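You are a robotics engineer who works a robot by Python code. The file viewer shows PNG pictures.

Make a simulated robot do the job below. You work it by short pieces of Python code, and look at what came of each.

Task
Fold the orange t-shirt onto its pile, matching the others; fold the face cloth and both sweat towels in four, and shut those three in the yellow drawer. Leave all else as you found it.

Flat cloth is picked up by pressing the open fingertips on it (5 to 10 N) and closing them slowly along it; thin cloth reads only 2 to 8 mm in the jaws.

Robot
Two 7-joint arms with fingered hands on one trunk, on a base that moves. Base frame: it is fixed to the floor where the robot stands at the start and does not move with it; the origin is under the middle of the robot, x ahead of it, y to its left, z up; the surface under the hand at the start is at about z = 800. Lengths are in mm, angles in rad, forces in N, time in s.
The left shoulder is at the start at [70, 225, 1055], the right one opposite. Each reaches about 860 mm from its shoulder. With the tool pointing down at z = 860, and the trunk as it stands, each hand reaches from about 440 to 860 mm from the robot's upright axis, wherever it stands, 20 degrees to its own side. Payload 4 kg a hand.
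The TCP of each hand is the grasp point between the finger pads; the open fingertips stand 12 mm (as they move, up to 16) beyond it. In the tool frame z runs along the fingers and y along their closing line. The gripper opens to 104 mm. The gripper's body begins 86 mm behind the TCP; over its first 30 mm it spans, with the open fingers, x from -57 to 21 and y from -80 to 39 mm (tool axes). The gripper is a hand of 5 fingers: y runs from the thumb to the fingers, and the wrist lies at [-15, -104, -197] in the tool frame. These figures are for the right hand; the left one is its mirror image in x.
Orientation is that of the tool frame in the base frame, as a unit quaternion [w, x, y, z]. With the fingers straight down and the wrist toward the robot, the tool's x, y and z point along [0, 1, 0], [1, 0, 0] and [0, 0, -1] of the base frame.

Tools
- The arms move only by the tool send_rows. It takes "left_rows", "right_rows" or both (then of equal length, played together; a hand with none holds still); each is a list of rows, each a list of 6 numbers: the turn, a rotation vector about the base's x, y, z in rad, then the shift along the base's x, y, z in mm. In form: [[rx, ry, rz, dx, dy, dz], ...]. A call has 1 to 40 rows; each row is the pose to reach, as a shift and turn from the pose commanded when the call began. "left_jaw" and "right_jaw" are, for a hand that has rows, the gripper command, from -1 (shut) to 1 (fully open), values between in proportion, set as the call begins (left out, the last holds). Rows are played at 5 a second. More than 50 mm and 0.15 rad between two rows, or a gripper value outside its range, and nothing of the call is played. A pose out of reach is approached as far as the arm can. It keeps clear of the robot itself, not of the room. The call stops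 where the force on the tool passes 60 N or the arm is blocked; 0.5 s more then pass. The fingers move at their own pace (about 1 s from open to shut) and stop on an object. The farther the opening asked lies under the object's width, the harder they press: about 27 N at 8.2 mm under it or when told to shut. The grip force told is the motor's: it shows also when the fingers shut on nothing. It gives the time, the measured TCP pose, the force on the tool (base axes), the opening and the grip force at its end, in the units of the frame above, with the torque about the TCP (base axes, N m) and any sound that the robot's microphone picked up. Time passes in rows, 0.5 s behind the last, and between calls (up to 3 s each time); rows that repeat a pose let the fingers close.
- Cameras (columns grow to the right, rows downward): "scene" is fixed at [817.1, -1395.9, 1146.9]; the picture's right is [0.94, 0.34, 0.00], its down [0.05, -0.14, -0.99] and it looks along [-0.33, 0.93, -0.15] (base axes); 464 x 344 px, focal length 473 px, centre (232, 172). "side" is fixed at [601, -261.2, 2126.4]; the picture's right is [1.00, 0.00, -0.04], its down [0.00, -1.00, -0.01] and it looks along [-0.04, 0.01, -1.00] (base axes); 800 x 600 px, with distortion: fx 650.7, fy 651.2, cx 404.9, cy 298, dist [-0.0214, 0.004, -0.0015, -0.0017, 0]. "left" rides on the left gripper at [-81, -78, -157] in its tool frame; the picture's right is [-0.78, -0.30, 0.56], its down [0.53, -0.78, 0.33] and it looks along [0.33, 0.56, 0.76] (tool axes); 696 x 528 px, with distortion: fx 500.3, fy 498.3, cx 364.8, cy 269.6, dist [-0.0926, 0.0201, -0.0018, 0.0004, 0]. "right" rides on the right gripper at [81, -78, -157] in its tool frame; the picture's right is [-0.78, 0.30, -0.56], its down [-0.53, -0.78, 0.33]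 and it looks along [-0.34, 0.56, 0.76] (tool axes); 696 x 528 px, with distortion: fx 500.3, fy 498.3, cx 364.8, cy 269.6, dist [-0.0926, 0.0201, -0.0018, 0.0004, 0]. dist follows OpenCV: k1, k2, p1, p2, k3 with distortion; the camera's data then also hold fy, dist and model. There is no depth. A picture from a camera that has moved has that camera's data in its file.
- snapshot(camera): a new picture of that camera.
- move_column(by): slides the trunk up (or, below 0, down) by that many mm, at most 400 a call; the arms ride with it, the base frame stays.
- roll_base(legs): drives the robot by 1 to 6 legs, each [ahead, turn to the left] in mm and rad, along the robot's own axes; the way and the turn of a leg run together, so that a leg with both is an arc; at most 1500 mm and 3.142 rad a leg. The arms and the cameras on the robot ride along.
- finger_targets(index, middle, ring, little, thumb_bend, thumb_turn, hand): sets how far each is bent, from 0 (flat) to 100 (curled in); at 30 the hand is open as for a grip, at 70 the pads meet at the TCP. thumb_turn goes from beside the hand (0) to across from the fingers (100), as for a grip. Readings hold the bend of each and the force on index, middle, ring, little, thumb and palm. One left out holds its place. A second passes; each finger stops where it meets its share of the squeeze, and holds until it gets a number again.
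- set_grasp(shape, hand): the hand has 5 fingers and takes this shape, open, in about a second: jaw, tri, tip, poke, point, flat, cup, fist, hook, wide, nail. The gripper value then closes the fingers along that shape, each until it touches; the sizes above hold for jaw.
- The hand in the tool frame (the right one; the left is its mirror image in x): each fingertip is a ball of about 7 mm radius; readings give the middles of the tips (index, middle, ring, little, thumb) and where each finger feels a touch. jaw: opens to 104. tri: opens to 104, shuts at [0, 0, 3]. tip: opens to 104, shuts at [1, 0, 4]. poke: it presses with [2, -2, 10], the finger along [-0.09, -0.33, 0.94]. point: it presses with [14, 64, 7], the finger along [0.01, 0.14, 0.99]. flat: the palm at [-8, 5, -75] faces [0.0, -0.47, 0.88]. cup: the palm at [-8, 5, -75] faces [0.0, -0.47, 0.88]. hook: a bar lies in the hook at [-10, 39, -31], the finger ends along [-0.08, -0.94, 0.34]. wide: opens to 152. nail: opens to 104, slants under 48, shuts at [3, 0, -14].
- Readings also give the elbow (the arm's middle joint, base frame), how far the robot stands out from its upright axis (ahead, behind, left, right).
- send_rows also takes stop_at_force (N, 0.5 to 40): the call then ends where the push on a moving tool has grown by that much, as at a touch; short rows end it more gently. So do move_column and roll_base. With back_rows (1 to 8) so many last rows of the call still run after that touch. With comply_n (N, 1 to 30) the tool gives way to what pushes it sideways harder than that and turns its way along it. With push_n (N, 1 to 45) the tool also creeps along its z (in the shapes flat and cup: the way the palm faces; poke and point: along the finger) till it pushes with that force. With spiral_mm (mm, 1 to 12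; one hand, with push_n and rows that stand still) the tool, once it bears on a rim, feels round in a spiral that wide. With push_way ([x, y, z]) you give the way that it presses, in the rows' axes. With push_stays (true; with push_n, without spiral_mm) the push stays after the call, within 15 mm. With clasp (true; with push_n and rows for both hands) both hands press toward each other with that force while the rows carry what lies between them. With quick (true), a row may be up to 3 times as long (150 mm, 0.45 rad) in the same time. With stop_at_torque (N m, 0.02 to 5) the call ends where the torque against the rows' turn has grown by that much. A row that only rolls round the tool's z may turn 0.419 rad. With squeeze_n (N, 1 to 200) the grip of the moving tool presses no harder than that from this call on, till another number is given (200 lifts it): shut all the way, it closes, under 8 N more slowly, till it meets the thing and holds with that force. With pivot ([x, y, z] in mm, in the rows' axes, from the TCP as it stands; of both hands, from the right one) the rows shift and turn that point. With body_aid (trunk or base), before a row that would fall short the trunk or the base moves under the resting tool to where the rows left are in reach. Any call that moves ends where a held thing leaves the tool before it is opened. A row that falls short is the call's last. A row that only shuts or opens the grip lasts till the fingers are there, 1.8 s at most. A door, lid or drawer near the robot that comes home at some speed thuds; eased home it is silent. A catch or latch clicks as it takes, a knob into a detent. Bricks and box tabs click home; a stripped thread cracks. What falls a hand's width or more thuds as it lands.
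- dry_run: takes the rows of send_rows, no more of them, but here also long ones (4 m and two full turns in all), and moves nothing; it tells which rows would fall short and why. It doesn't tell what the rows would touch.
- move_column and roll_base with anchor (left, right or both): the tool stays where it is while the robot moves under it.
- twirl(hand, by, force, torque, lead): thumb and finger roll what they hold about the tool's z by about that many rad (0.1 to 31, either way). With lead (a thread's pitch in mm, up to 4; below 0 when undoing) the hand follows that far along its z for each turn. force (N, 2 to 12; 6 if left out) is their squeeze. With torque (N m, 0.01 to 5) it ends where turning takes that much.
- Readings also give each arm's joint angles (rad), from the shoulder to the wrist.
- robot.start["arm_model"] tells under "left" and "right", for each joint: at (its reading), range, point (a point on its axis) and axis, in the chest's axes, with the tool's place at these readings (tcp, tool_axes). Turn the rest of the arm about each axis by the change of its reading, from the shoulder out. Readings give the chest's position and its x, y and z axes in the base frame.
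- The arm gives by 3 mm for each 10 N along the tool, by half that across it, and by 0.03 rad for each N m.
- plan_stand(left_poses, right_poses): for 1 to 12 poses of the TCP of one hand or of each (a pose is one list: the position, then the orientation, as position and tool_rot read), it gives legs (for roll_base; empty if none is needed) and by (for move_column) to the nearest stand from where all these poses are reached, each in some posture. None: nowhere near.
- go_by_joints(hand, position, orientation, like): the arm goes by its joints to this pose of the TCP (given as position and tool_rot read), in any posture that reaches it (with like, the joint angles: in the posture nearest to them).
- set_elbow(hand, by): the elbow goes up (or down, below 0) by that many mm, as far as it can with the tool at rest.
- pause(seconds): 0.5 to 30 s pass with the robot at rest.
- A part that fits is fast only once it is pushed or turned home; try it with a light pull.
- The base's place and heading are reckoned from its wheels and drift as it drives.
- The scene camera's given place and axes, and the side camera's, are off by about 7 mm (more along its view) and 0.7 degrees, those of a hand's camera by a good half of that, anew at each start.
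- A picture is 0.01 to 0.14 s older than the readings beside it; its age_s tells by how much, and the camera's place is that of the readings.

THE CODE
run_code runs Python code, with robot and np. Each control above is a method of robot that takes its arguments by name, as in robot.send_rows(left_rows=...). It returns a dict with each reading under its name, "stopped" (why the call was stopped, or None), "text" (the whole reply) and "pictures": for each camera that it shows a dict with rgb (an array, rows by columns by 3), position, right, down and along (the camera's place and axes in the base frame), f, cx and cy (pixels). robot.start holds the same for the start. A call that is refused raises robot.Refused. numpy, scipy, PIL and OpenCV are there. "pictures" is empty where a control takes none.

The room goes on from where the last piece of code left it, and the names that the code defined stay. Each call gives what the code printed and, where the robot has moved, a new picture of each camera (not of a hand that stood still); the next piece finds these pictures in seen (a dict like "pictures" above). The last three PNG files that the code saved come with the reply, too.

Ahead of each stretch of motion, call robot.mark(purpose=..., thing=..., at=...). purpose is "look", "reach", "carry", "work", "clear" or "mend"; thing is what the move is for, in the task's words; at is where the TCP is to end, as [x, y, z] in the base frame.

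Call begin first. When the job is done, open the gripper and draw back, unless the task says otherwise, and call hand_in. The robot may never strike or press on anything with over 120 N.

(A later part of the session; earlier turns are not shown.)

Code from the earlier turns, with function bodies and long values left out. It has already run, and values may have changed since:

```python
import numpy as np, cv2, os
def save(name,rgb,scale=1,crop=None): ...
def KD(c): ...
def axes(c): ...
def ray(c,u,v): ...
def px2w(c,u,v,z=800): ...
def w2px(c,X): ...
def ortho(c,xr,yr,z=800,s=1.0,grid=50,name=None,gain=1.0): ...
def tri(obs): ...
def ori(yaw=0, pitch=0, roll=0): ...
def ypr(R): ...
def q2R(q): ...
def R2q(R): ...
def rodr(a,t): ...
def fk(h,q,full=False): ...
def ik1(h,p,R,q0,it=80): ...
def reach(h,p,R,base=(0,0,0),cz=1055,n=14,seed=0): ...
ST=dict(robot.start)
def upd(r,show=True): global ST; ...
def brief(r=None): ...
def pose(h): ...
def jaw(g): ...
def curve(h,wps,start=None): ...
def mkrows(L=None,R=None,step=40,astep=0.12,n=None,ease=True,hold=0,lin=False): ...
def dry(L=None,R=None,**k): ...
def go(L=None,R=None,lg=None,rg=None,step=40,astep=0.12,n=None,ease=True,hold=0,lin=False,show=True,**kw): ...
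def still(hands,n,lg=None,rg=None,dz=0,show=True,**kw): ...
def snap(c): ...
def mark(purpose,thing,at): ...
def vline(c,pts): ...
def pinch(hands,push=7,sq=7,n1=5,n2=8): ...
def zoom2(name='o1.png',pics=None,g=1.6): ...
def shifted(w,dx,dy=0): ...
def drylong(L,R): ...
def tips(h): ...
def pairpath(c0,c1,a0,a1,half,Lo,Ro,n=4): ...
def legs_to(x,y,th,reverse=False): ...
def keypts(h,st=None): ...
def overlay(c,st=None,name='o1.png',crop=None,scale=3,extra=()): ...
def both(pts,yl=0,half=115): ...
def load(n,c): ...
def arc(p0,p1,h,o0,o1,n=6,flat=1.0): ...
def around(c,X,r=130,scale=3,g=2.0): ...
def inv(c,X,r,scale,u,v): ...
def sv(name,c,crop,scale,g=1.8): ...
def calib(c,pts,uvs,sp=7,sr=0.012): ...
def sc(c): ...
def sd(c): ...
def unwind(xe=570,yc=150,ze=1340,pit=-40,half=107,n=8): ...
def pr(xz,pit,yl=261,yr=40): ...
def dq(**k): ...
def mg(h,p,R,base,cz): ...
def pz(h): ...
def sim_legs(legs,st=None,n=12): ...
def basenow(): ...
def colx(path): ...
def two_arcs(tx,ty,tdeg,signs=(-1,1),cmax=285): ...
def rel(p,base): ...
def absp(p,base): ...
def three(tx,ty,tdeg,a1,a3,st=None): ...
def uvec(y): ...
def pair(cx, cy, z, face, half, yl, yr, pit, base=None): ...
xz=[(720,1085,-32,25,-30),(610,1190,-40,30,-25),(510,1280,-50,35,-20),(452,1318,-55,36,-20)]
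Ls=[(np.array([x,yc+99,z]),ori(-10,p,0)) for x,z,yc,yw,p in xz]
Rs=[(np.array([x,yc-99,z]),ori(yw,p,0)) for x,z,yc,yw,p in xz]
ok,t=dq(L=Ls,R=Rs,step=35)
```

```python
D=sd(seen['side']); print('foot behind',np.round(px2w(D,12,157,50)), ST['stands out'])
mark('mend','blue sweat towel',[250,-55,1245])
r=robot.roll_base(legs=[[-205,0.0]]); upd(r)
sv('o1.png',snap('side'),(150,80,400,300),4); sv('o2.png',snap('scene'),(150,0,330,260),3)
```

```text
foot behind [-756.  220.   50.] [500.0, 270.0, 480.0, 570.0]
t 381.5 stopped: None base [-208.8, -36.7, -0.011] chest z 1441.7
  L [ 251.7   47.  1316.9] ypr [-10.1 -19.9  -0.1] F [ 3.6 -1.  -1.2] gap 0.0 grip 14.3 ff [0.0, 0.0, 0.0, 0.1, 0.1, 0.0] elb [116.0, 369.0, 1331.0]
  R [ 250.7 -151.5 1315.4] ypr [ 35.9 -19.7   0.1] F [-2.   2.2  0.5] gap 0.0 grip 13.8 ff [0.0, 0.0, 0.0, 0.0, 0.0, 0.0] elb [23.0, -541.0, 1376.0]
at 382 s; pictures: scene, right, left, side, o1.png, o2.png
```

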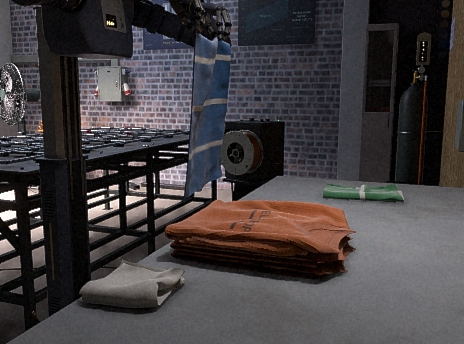

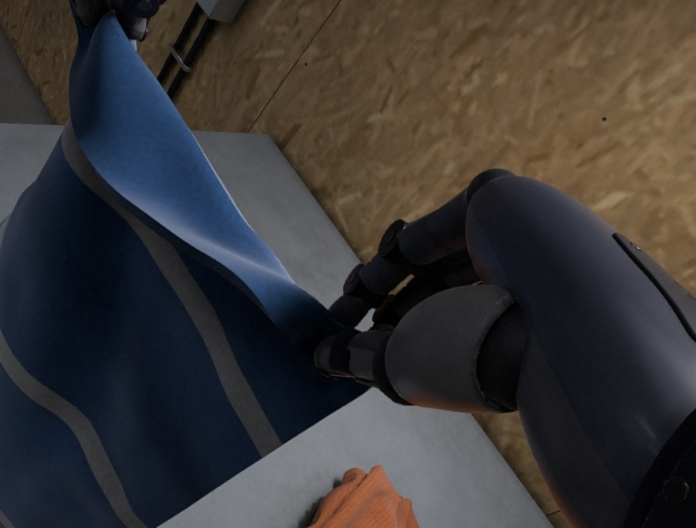

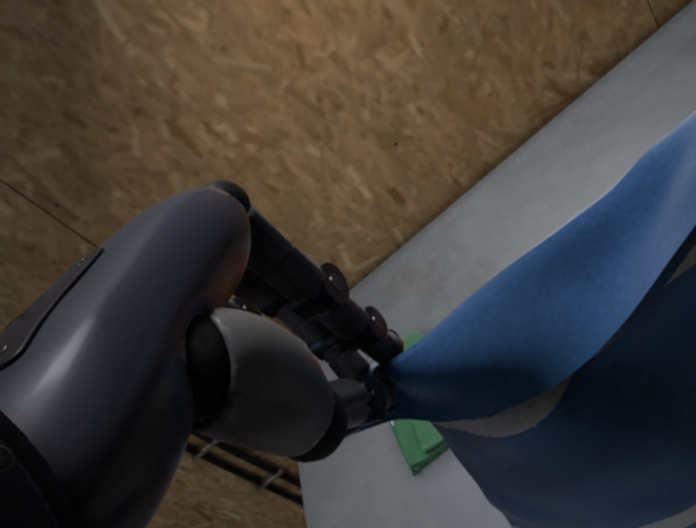

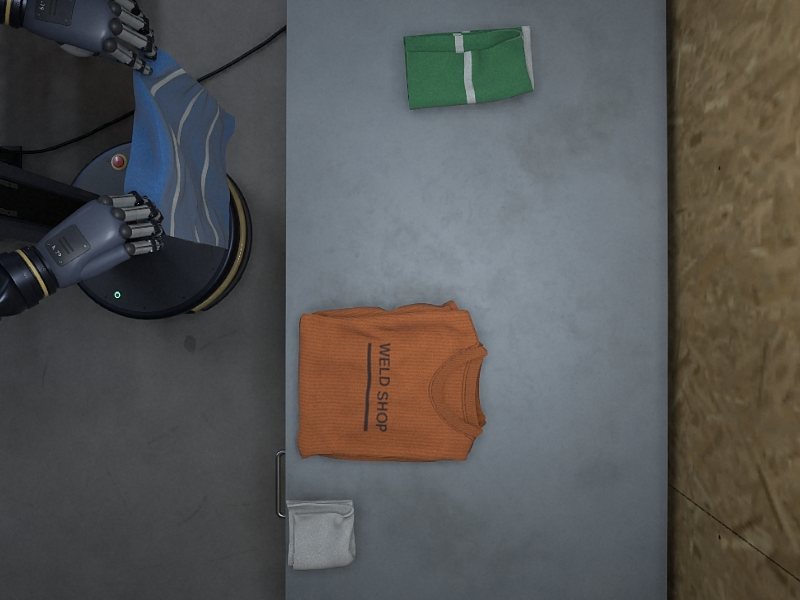

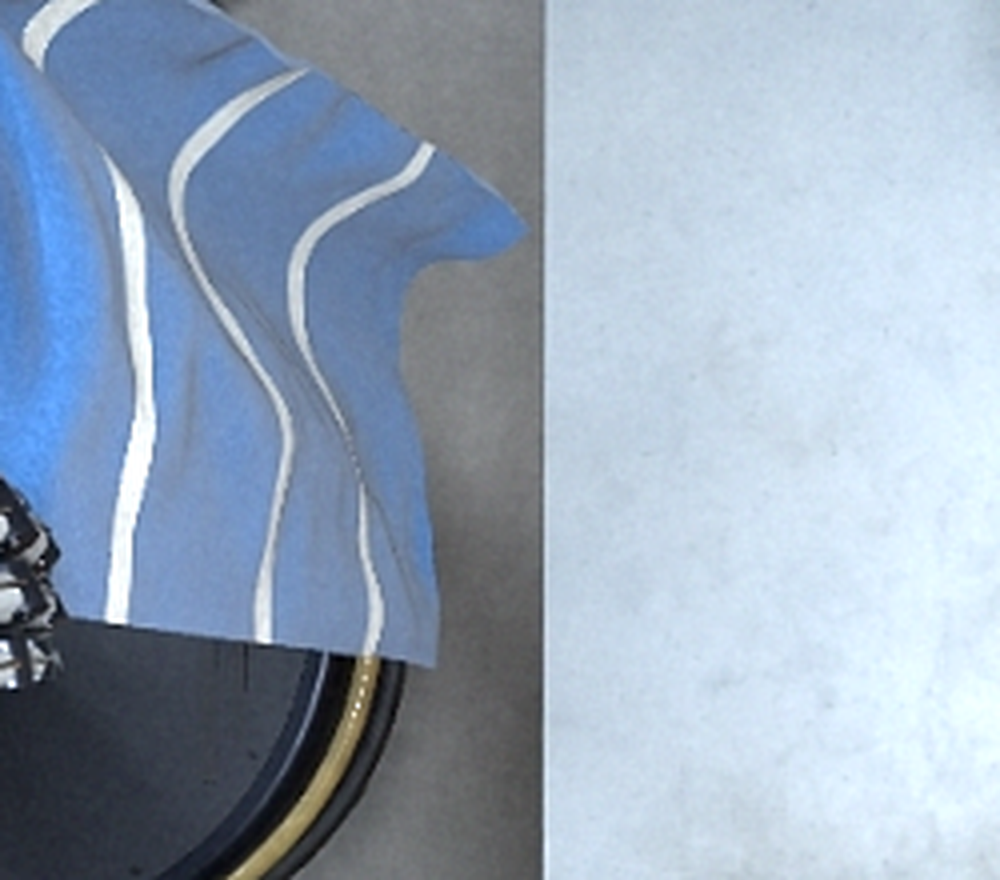

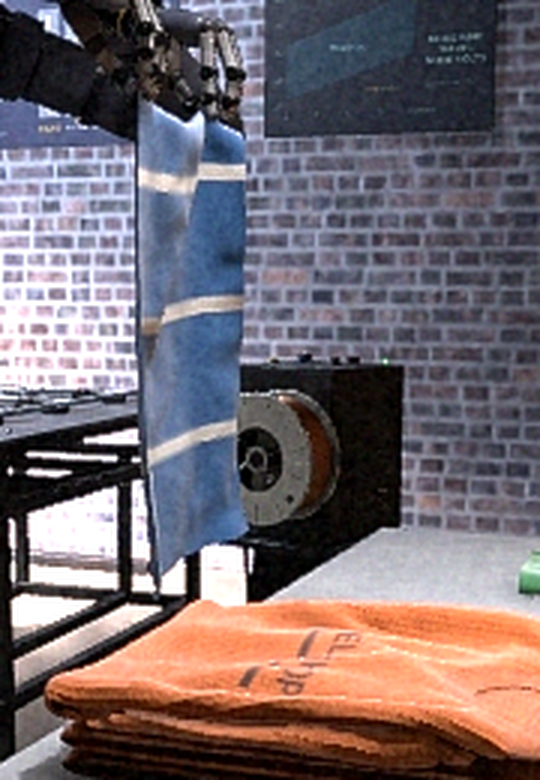

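```python
mark('work','blue sweat towel',[700,-55,1024])
r=robot.move_column(by=-120); upd(r,show=False)
r=robot.roll_base(legs=[[95,0.0]]); upd(r)
xz=[(420,1195,-55,34,-22),(520,1160,-55,32,-25),(610,1105,-55,28,-28),(675,1052,-55,25,-31),(700,1024,-55,22,-33)]
Ls=[(np.array([x,yc+100,z]),ori(-4,p,0)) for x,z,yc,yw,p in xz]; Rs=[(np.array([x,yc-99,z]),ori(yw,p,0)) for x,z,yc,yw,p in xz]
ok,t=dq(L=Ls,R=Rs,step=28); print(ok,t)
if ok:
    r=go(L=Ls,R=Rs,step=28)
    D=sd(snap('side')); overlay(D,name='o1.png',crop=(270,80,540,300),scale=4); sv('o2.png',snap('scene'),(230,100,390,240),6)
```

```text
t 386.4 stopped: None base [-117.0, -39.8, -0.017] chest z 1321.8
  L [ 340.6   45.5 1198.7] ypr [-10.2 -20.1  -0.1] F [ 3.2 -2.8  0. ] gap 0.0 grip 14.1 ff [0.0, 0.1, 0.1, 0.0, 0.1, 0.0] elb [210.0, 367.0, 1211.0]
  R [ 339.4 -153.2 1197.3] ypr [ 35.9 -19.8  -0.1] F [0.3 3.5 0.6] gap 0.0 grip 13.2 ff [0.0, 0.1, 0.1, 0.0, 0.0, 0.0] elb [116.0, -542.0, 1255.9]
True every row is in reach
t 390.8 stopped: None base [-117.3, -39.8, -0.017] chest z 1321.8
  L [ 700.6   44.8 1023.9] ypr [ -3.9 -33.1  -0.2] F [ 2.  -2.5 -2.1] gap 0.0 grip 13.7 ff [0.0, 0.1, 0.0, 0.1, 0.0, 0.1] elb [245.0, 237.0, 1169.0]
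  R [ 700.1 -154.  1023.5] ypr [ 22.1 -33.1  -0. ] F [1.1 3.1 0. ] gap 0.0 grip 14.0 ff [0.0, 0.0, 0.0, 0.0, 0.0, 0.0] elb [238.0, -349.0, 1183.0]
  >> left joints allow a turn about the tool's z of: [0.524, -1.047] | right joints allow a turn about the tool's z of: [0.0, 0.0]
at 391 s; pictures: scene, right, left, side, o1.png, o2.png
```

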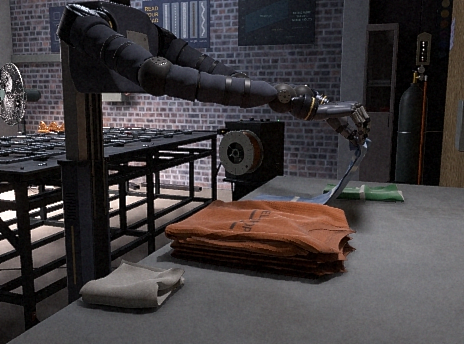

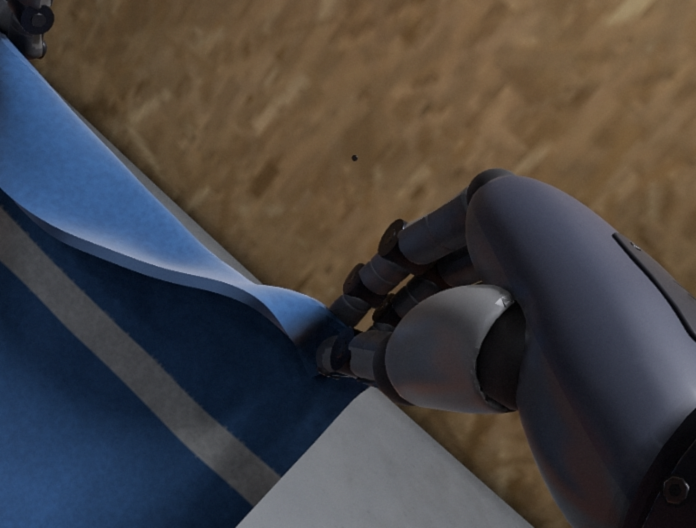

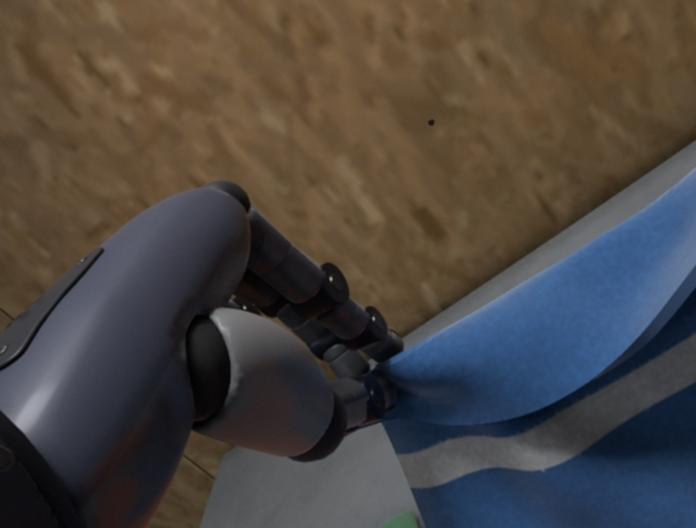

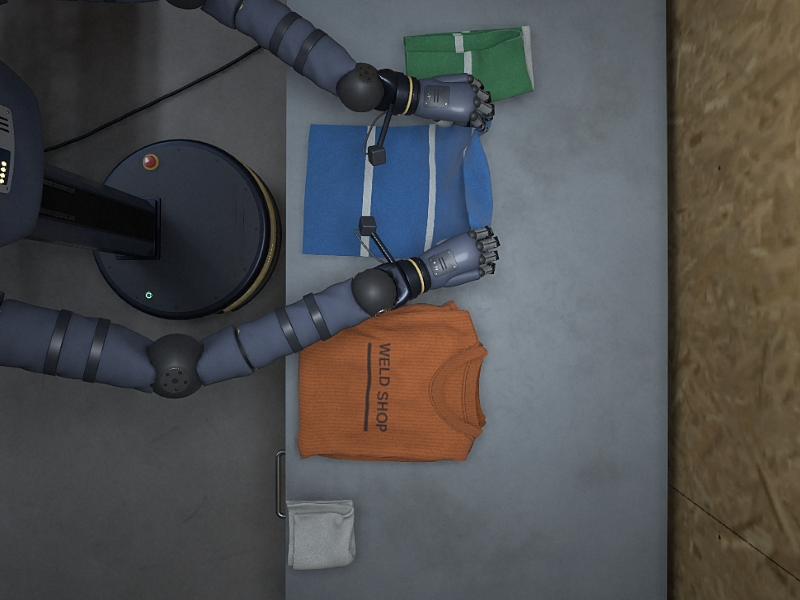

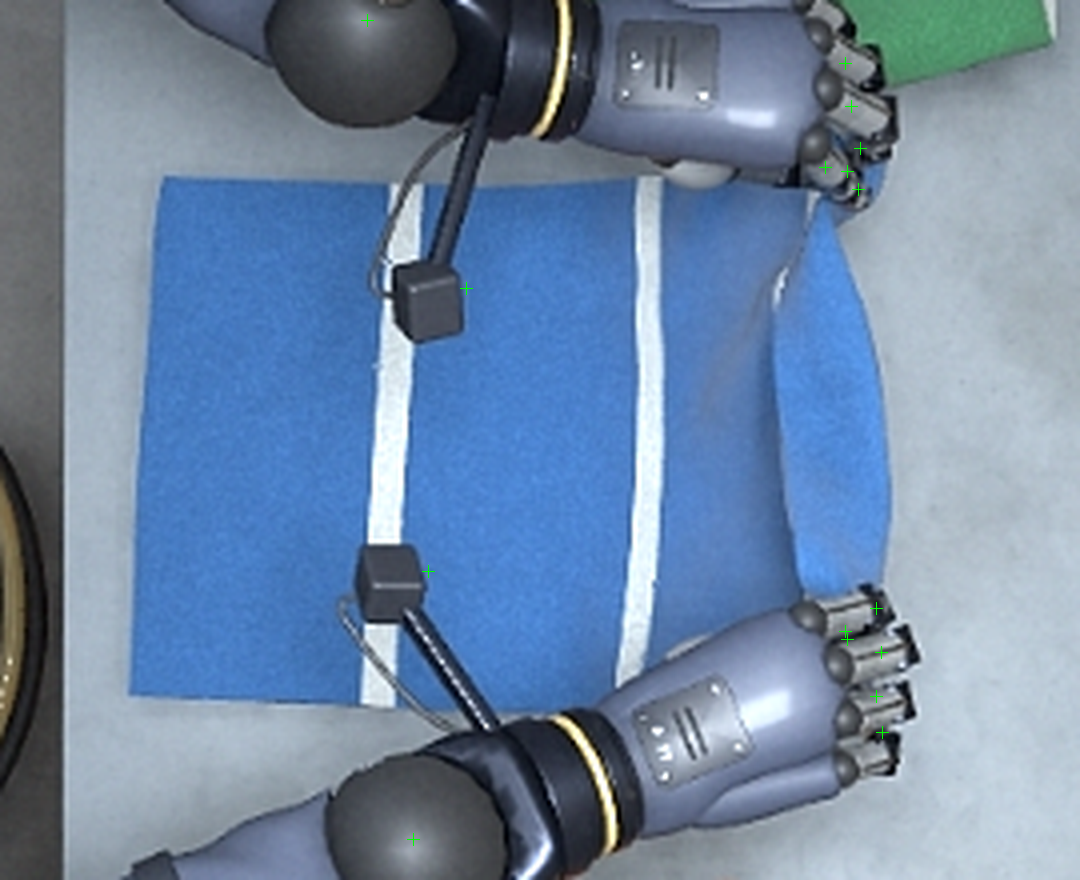

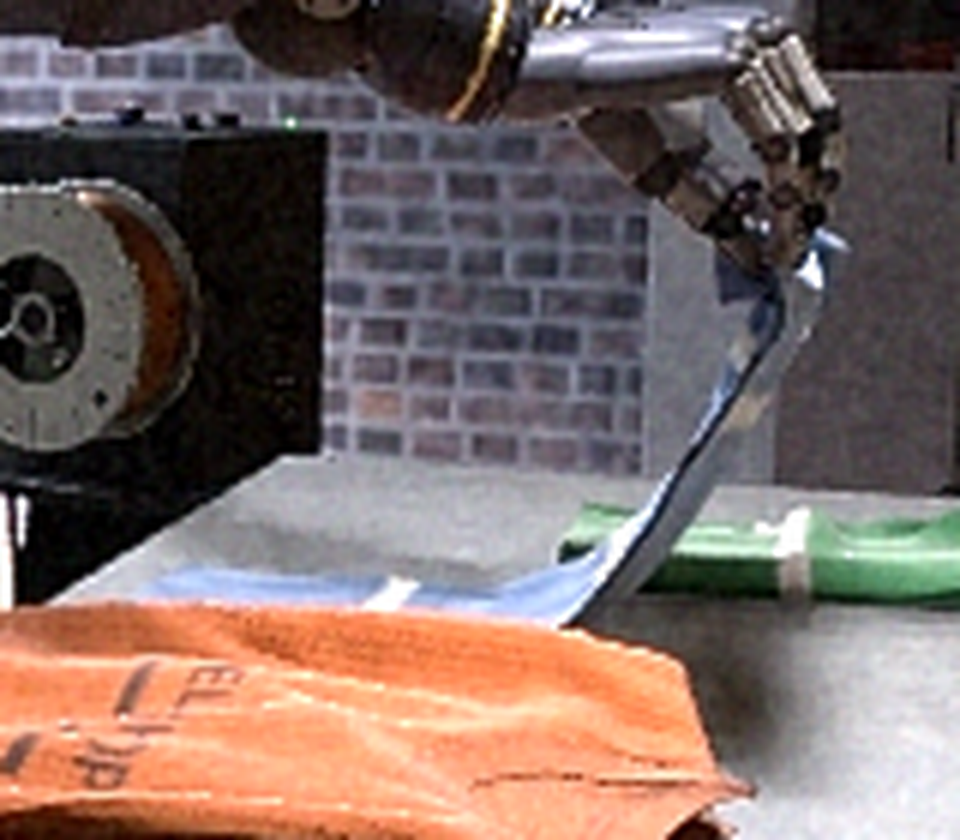

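```python
D=sd(seen['side'])
for nm,(u,v) in dict(NL=(311,124.5),NR=(302.5,253.5),s1L=(371.5,126),s1R=(364.5,256)).items(): print(nm,np.round(px2w(D,u,v,804)))
xz=[(645,1022,0.2,-25),(570,982,0.6,-16),(516,932,0.9,-8),(466,882,1,0),(436,852,1,8)]
Ls=[(np.array([x+7*k,45+23*k,z]),ori(-6,p,0)) for x,z,k,p in xz]; Rs=[(np.array([x-7*k,-154+22*k,z]),ori(24,p,0)) for x,z,k,p in xz]
ok,t=dq(L=Ls+[(np.array([415,68,832.]),ori(-6,14,0)),(np.array([370,68,860.]),ori(-6,10,0))],R=Rs+[(np.array([400,-132,832.]),ori(24,14,0)),(np.array([355,-132,860.]),ori(24,10,0))],step=28); print(ok,t)
if ok:
    mark('work','blue sweat towel',[436,-32,852])
    r=go(L=Ls,R=Rs,step=25)
    sv('o1.png',snap('side'),(270,100,480,290),5)
```

```text
NL [370. 105. 804.]
NR [ 353. -160.  804.]
s1L [494. 101. 804.]
s1R [ 480. -165.  804.]
True every row is in reach
t 395.1 stopped: None base [-117.3, -39.8, -0.017] chest z 1321.5
  L [442.5  68.  851.7] ypr [-6.2  8.2  0.1] F [ 1.8 -1.4  1.6] gap 0.0 grip 13.8 ff [0.0, 0.0, 0.0, 0.0, 0.0, 0.1] elb [177.0, 328.0, 1120.0]
  R [ 428.7 -132.   851.9] ypr [23.8  8.   0.3] F [-1.5  1.2  1.5] gap 0.0 grip 14.0 ff [0.0, 0.1, 0.0, 0.1, 0.0, 0.1] elb [163.0, -407.0, 1112.0]
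  >> left joints allow a turn about the tool's z of: [1.92, -1.92] | right joints allow a turn about the tool's z of: [2.094, -1.745]
at 395 s; pictures: scene, right, left, side, o1.png
```

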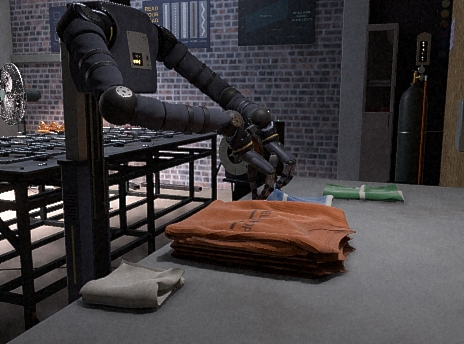

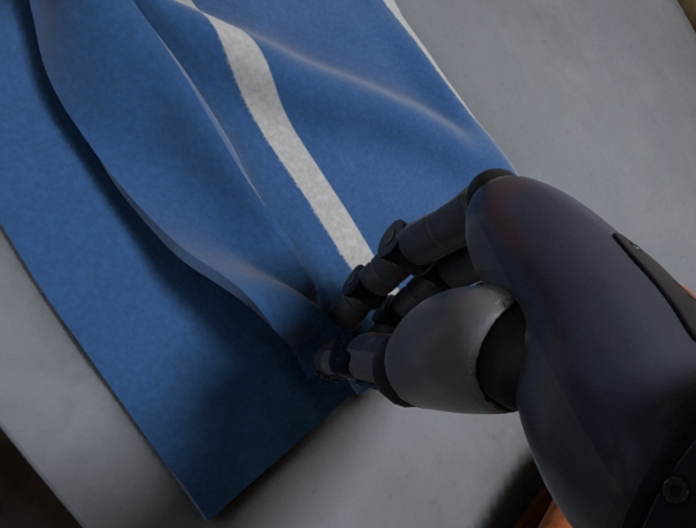

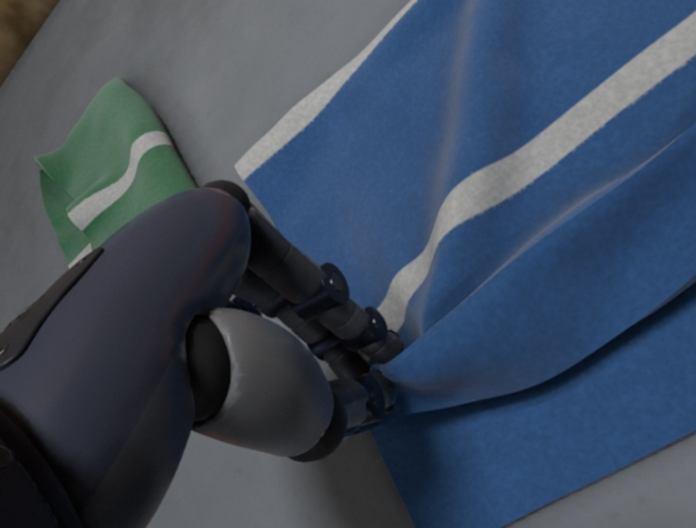

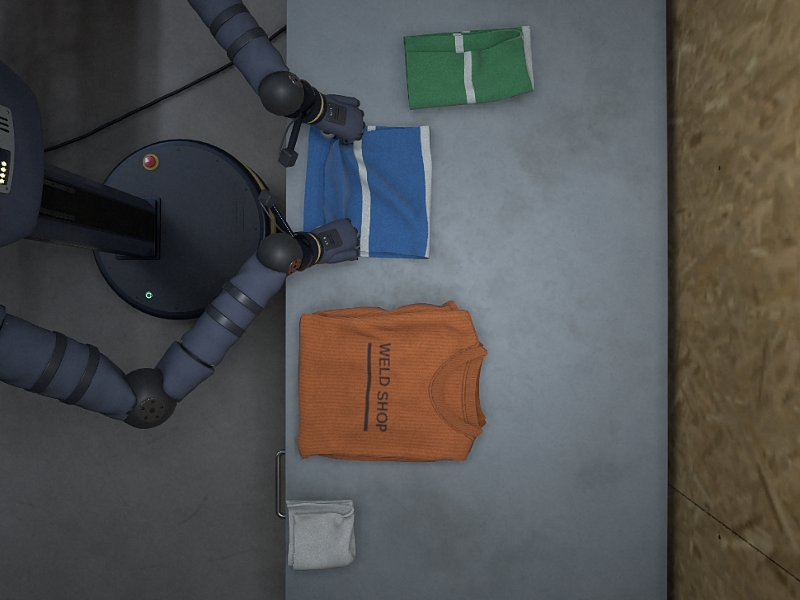

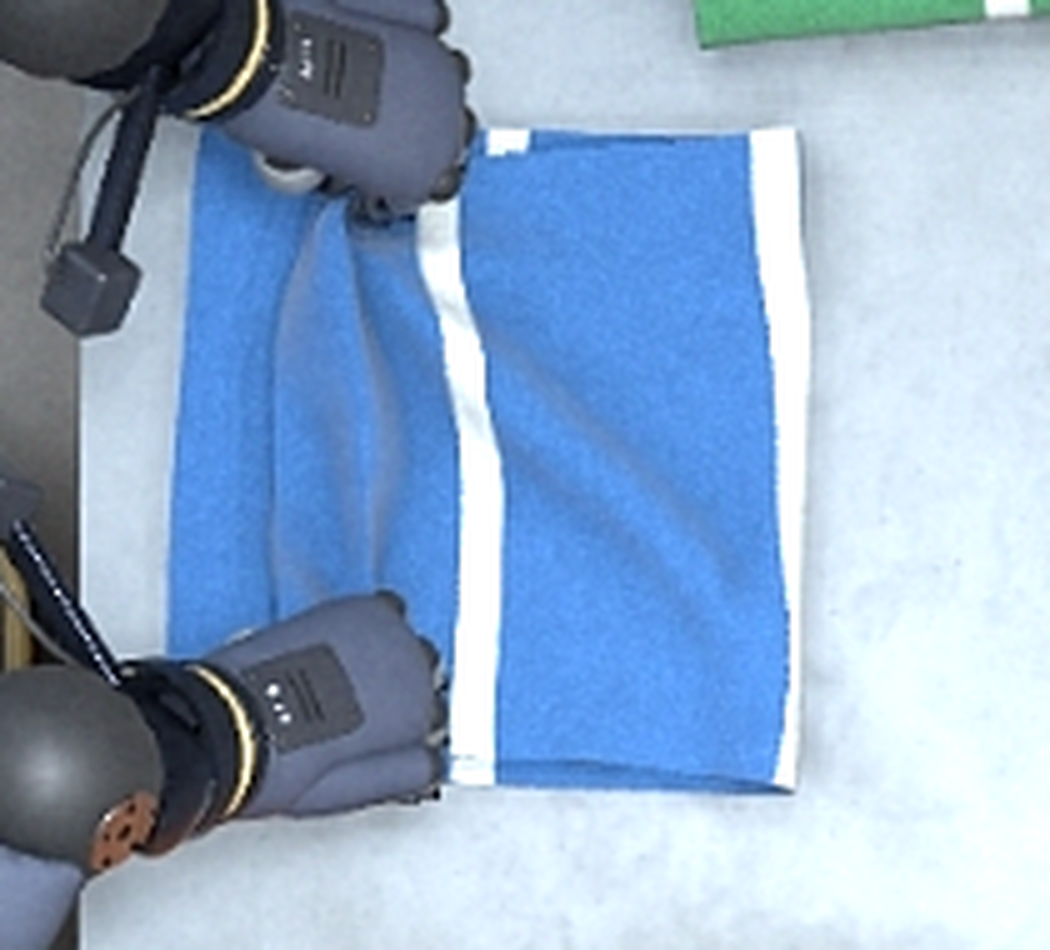

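```python
cr=seen['right']; cl=seen['left']
print('NR',np.round(px2w(cr,208,521,802)),'left edge',np.round(px2w(cl,412,520,803)),np.round(px2w(cl,500,526,802)))
A=dict(L=[(np.array([426,72,836.]),ori(-6,12,0))],R=[(np.array([398,-131,835.]),ori(22,12,0))],step=8)
B=dict(L=[(np.array([420,72,837.]),ori(-6,11,0)),(np.array([385,72,835.]),ori(-6,8,0)),(np.array([345,72,838.]),ori(-6,4,0)),(np.array([335,72,880.]),ori(-15,0,0))],
       R=[(np.array([392,-131,836.]),ori(22,11,0)),(np.array([362,-131,834.]),ori(22,8,0)),(np.array([330,-131,838.]),ori(24,4,0)),(np.array([325,-131,880.]),ori(35,0,0))],step=14)
ok,t=dq(L=A['L']+B['L'],R=A['R']+B['R'],step=14); print(ok,t)
if ok:
    r=go(**A)
    sv('o2.png',snap('side'),(270,100,480,290),4)
    if not r['stopped']:
        mark('clear','blue sweat towel',[330,-30,880])
        r=go(lg=30,rg=30,**B)
        sv('o1.png',snap('side'),(270,100,480,290),5)
```

```text
NR [ 354. -153.  802.] left edge [389. 111. 803.] [369.  76. 802.]
True every row is in reach
t 397.0 stopped: None base [-117.2, -39.8, -0.017] chest z 1321.0
  L [426.5  72.2 836. ] ypr [-6.  11.8 -0. ] F [ 1.7 -0.7 -0.3] gap 0.0 grip 14.2 ff [0.0, 0.0, 0.0, 0.0, 0.0, 0.0] elb [176.0, 329.0, 1119.0]
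  R [ 398.5 -130.2  835.3] ypr [22.3 12.  -0.3] F [0.7 1.2 1.1] gap 0.0 grip 13.8 ff [0.0, 0.0, 0.0, 0.1, 0.0, 0.0] elb [155.0, -405.0, 1103.0]
  >> left joints allow a turn about the tool's z of: [1.745, -1.92] | right joints allow a turn about the tool's z of: [2.094, -1.745]
t 400.0 stopped: None base [-117.3, -39.8, -0.017] chest z 1321.6
  L [334.7  72.2 879.9] ypr [-15.    0.1   0.1] F [-0.7 -1.1  0.1] gap 30.2 grip 0.0 ff [0.0, 0.0, 0.0, 0.1, 0.0, 0.0] elb [118.0, 396.0, 1123.0]
  R [ 325.1 -131.3  880.4] ypr [34.8  0.2  0.2] F [-1.8  0.4  0.1] gap 31.0 grip 0.1 ff [0.1, 0.1, 0.0, 0.0, 0.0, 0.1] elb [104.0, -475.0, 1119.0]
  >> left joints allow a turn about the tool's z of: [4.014, -1.222] | right joints allow a turn about the tool's z of: [1.571, -3.665]
at 400 s; pictures: scene, right, left, side, o2.png, o1.png
```

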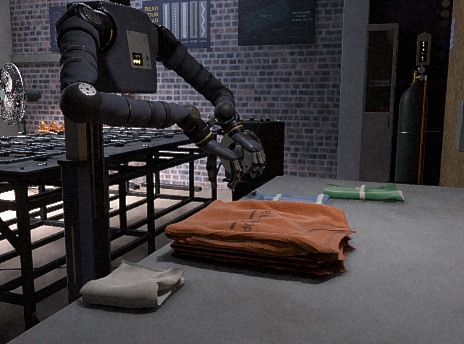

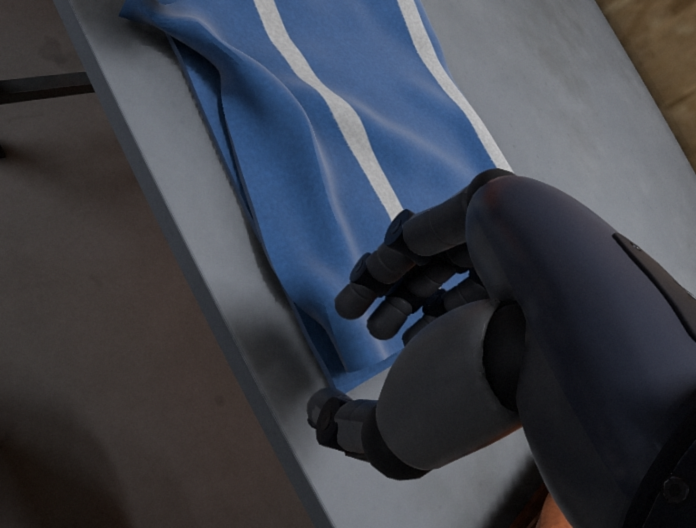

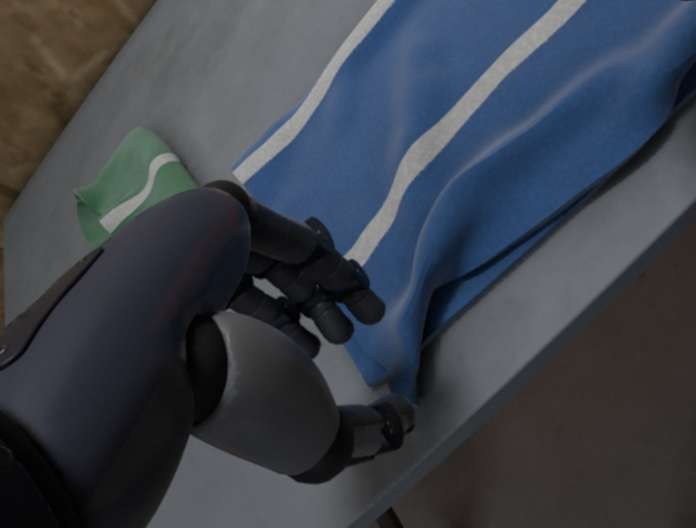

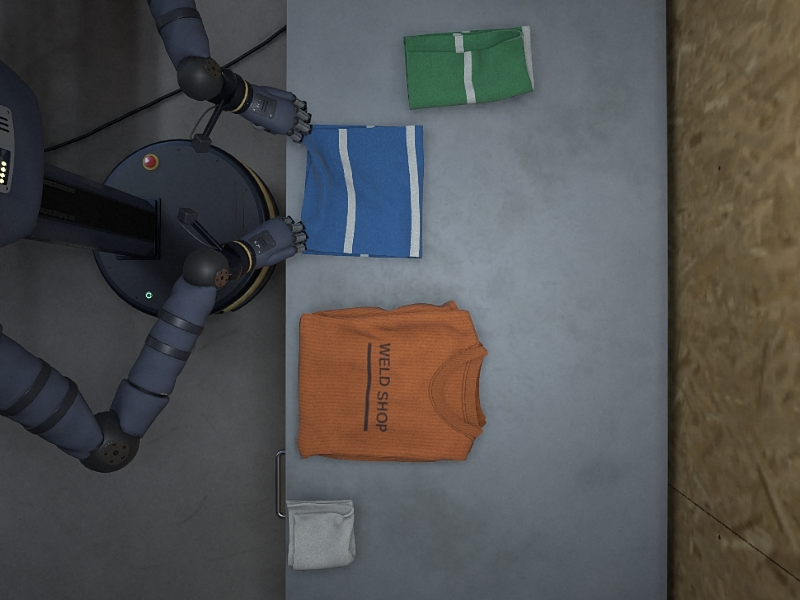

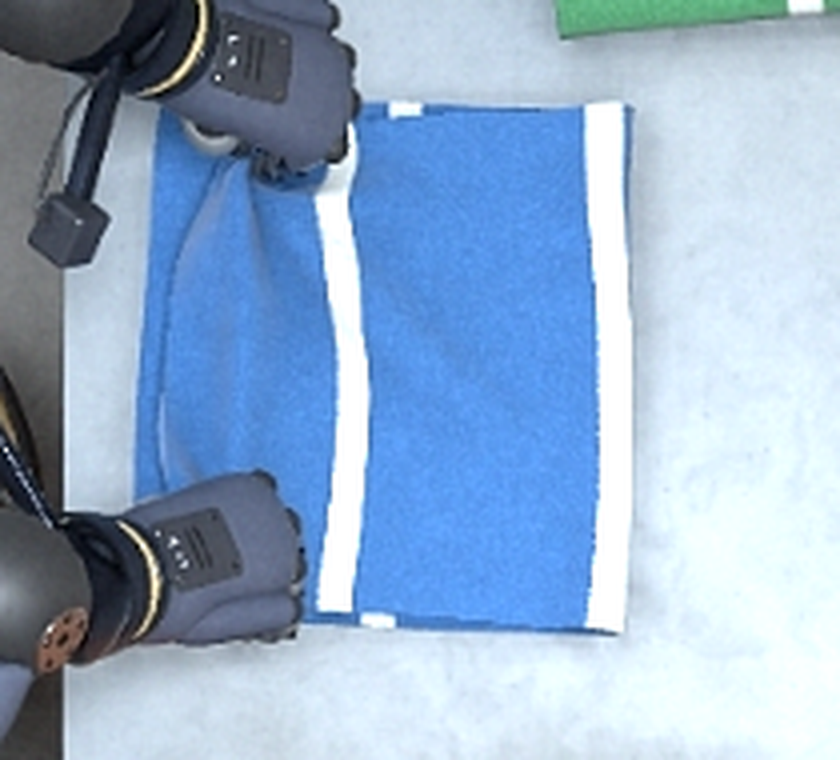

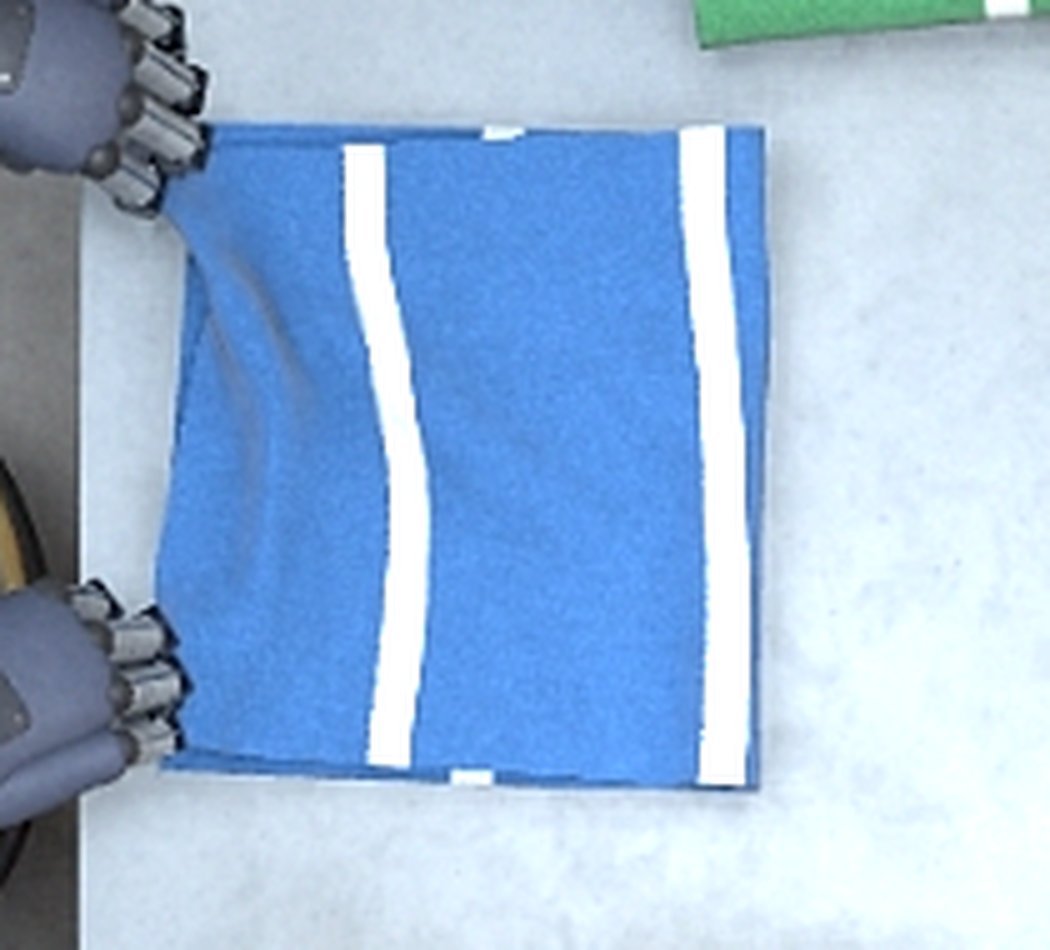

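```python
cr=seen['right']; cl=seen['left']; D=sd(seen['side'])
sv('o1.png',cr,(90,0,520,430),2.3,g=2.0); sv('o2.png',cl,(290,100,696,450),2.4,g=2.0); sv('o3.png',seen['scene'],(235,170,345,215),9)
print('L top corner',tri([(cl,417,405),(cr,119,14)]))
print('L bottom corner',np.round(px2w(cl,370,387,803)))
print('R',np.round(px2w(cr,345,372,806)),np.round(px2w(cr,303,312,812)),np.round(px2w(cr,335,392,803)))
```

```text
L top corner (array([340.9,  93.4, 805.3]), [array([1.3, 2. ]), array([ 2.2, -0.3])])
L bottom corner [370. 111. 803.]
R [ 363. -142.  806.] [ 354. -103.  812.] [ 353. -149.  803.]
at 400 s; pictures: o1.png, o2.png, o3.png
```

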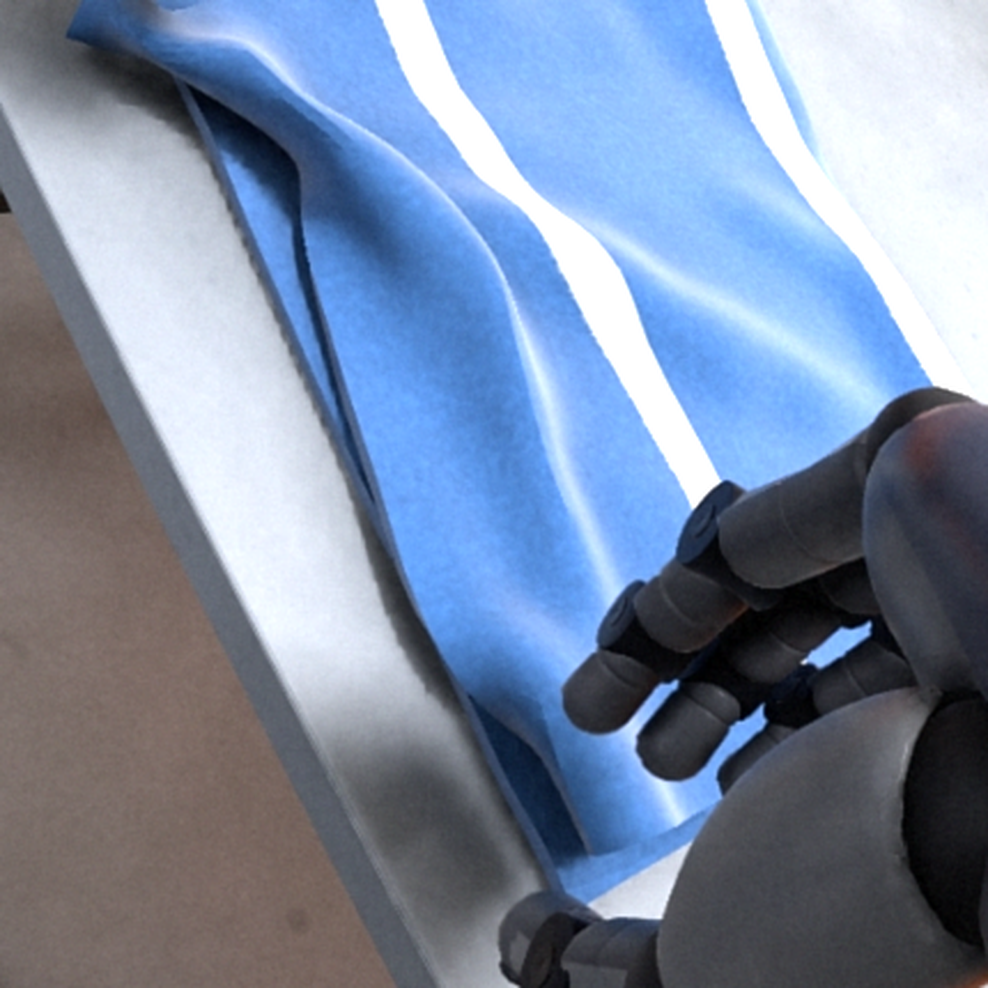

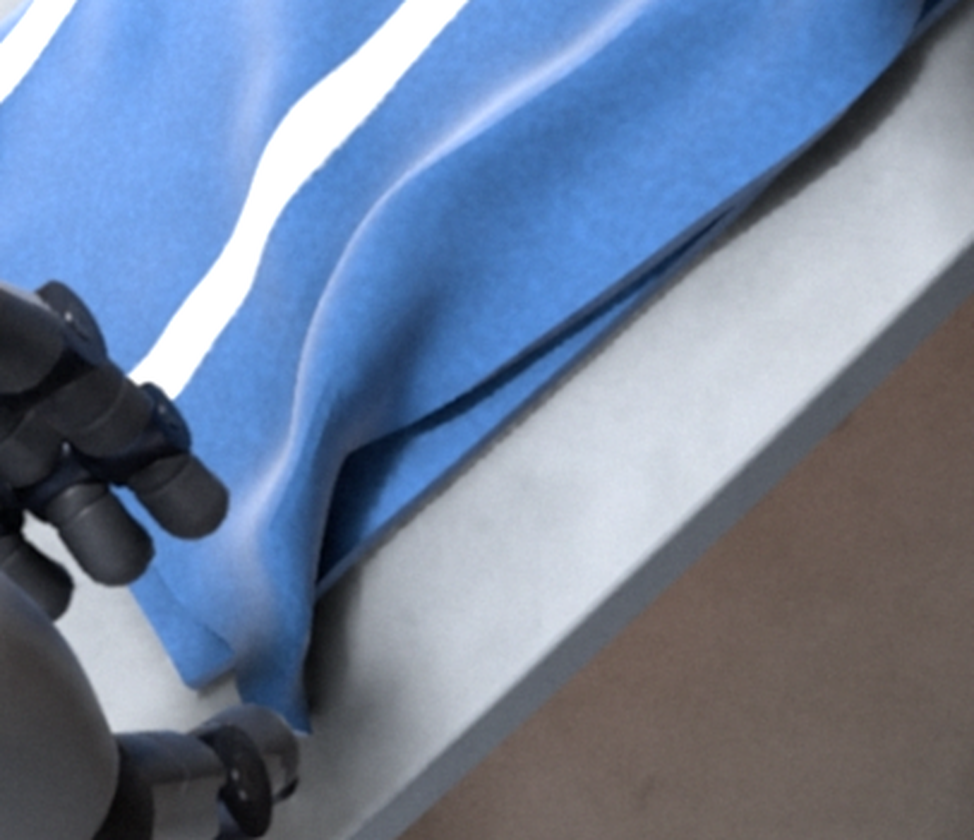

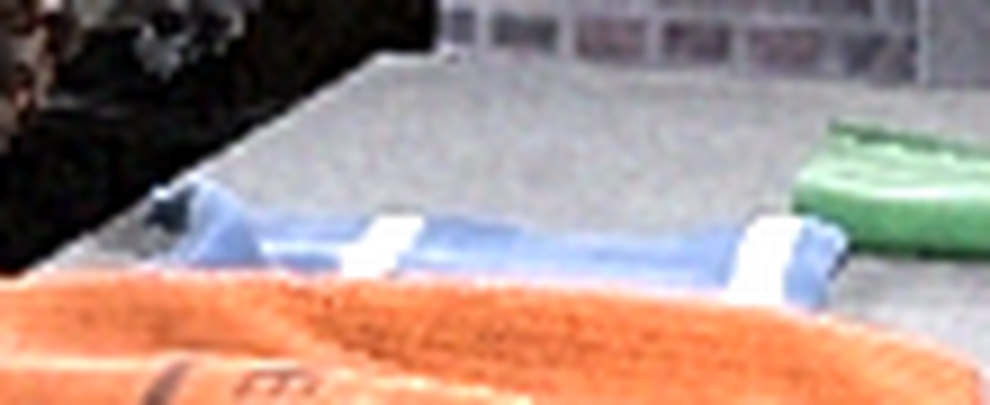

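```python
A=dict(L=[(np.array([450,72,885.]),ori(-14,-2,0)),(np.array([540,72,852.]),ori(-12,-2,0)),(np.array([545,72,822.]),ori(-12,-2,0))],
       R=[(np.array([440,-120,885.]),ori(22,-2,0)),(np.array([536,-112,852.]),ori(14,-2,0)),(np.array([541,-112,822.]),ori(14,-2,0))],step=30)
ok,t=dq(L=A['L']+[np.array([545,72,810.]),np.array([640,72,830.])],R=A['R']+[np.array([541,-112,810.]),np.array([630,-112,830.])]); print(ok,t)
if ok:
    mark('mend','blue sweat towel',[545,-20,816])
    r=go(lg=38,rg=38,**A)
    r=pinch(['left','right'],push=8,sq=7); pz('left'); pz('right')
    sv('o1.png',snap('side'),(270,100,480,290),5)
```

```text
False left hand would fall short: row 12 (row 12: the arm is stretched; short by 19.0 mm and 0.0 rad; the last pose is in reach with the trunk moved by -50.0 mm; with body_aid the robot looks for a place from which the rows are in reach) | right hand would fall short: row 12 (row 12: the arm is stretched; short by 22.0 mm and 0.0 rad; the last pose is in reach with the trunk moved by -50.0 mm; with body
at 400 s; pictures: scene, side
```

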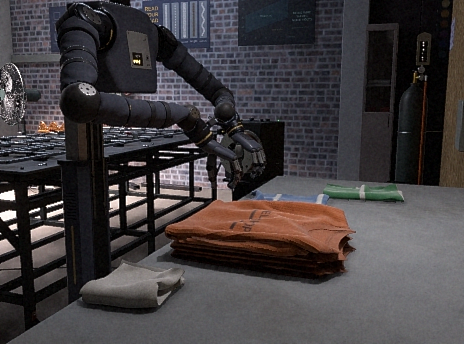

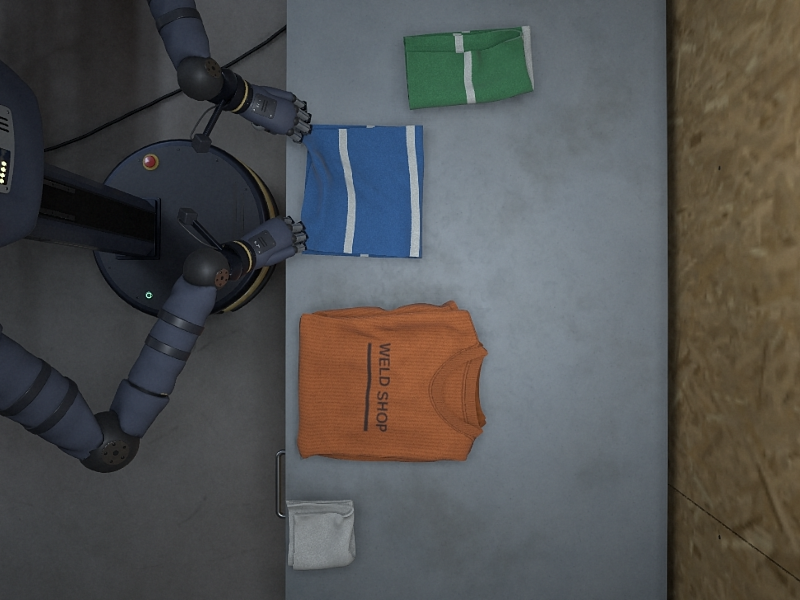

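```python
mark('mend','blue sweat towel',[545,-20,816])
r=robot.roll_base(legs=[[155,0.0]]); upd(r,show=False)
r=robot.move_column(by=-35); upd(r)
cl=snap('left'); cr=snap('right')
sv('o1.png',cl,(0,0,696,528),1.3); sv('o2.png',cr,(0,0,696,528),1.3)
```

```text
t 402.6 stopped: None base [37.6, -41.8, -0.007] chest z 1287.2
  L [488.2  69.7 846.1] ypr [-14.8   0.    0.2] F [ 1.4 -1.1  0.8] gap 30.2 grip 0.0 ff [0.0, 0.1, 0.1, 0.0, 0.1, 0.1] elb [272.0, 393.0, 1089.0]
  R [ 479.  -133.4  845.6] ypr [34.9  0.2  0.2] F [-2.1  1.2  1.6] gap 31.0 grip 0.1 ff [0.1, 0.0, 0.0, 0.1, 0.1, 0.0] elb [259.0, -477.0, 1084.0]
at 403 s; pictures: scene, right, left, side, o1.png, o2.png
```

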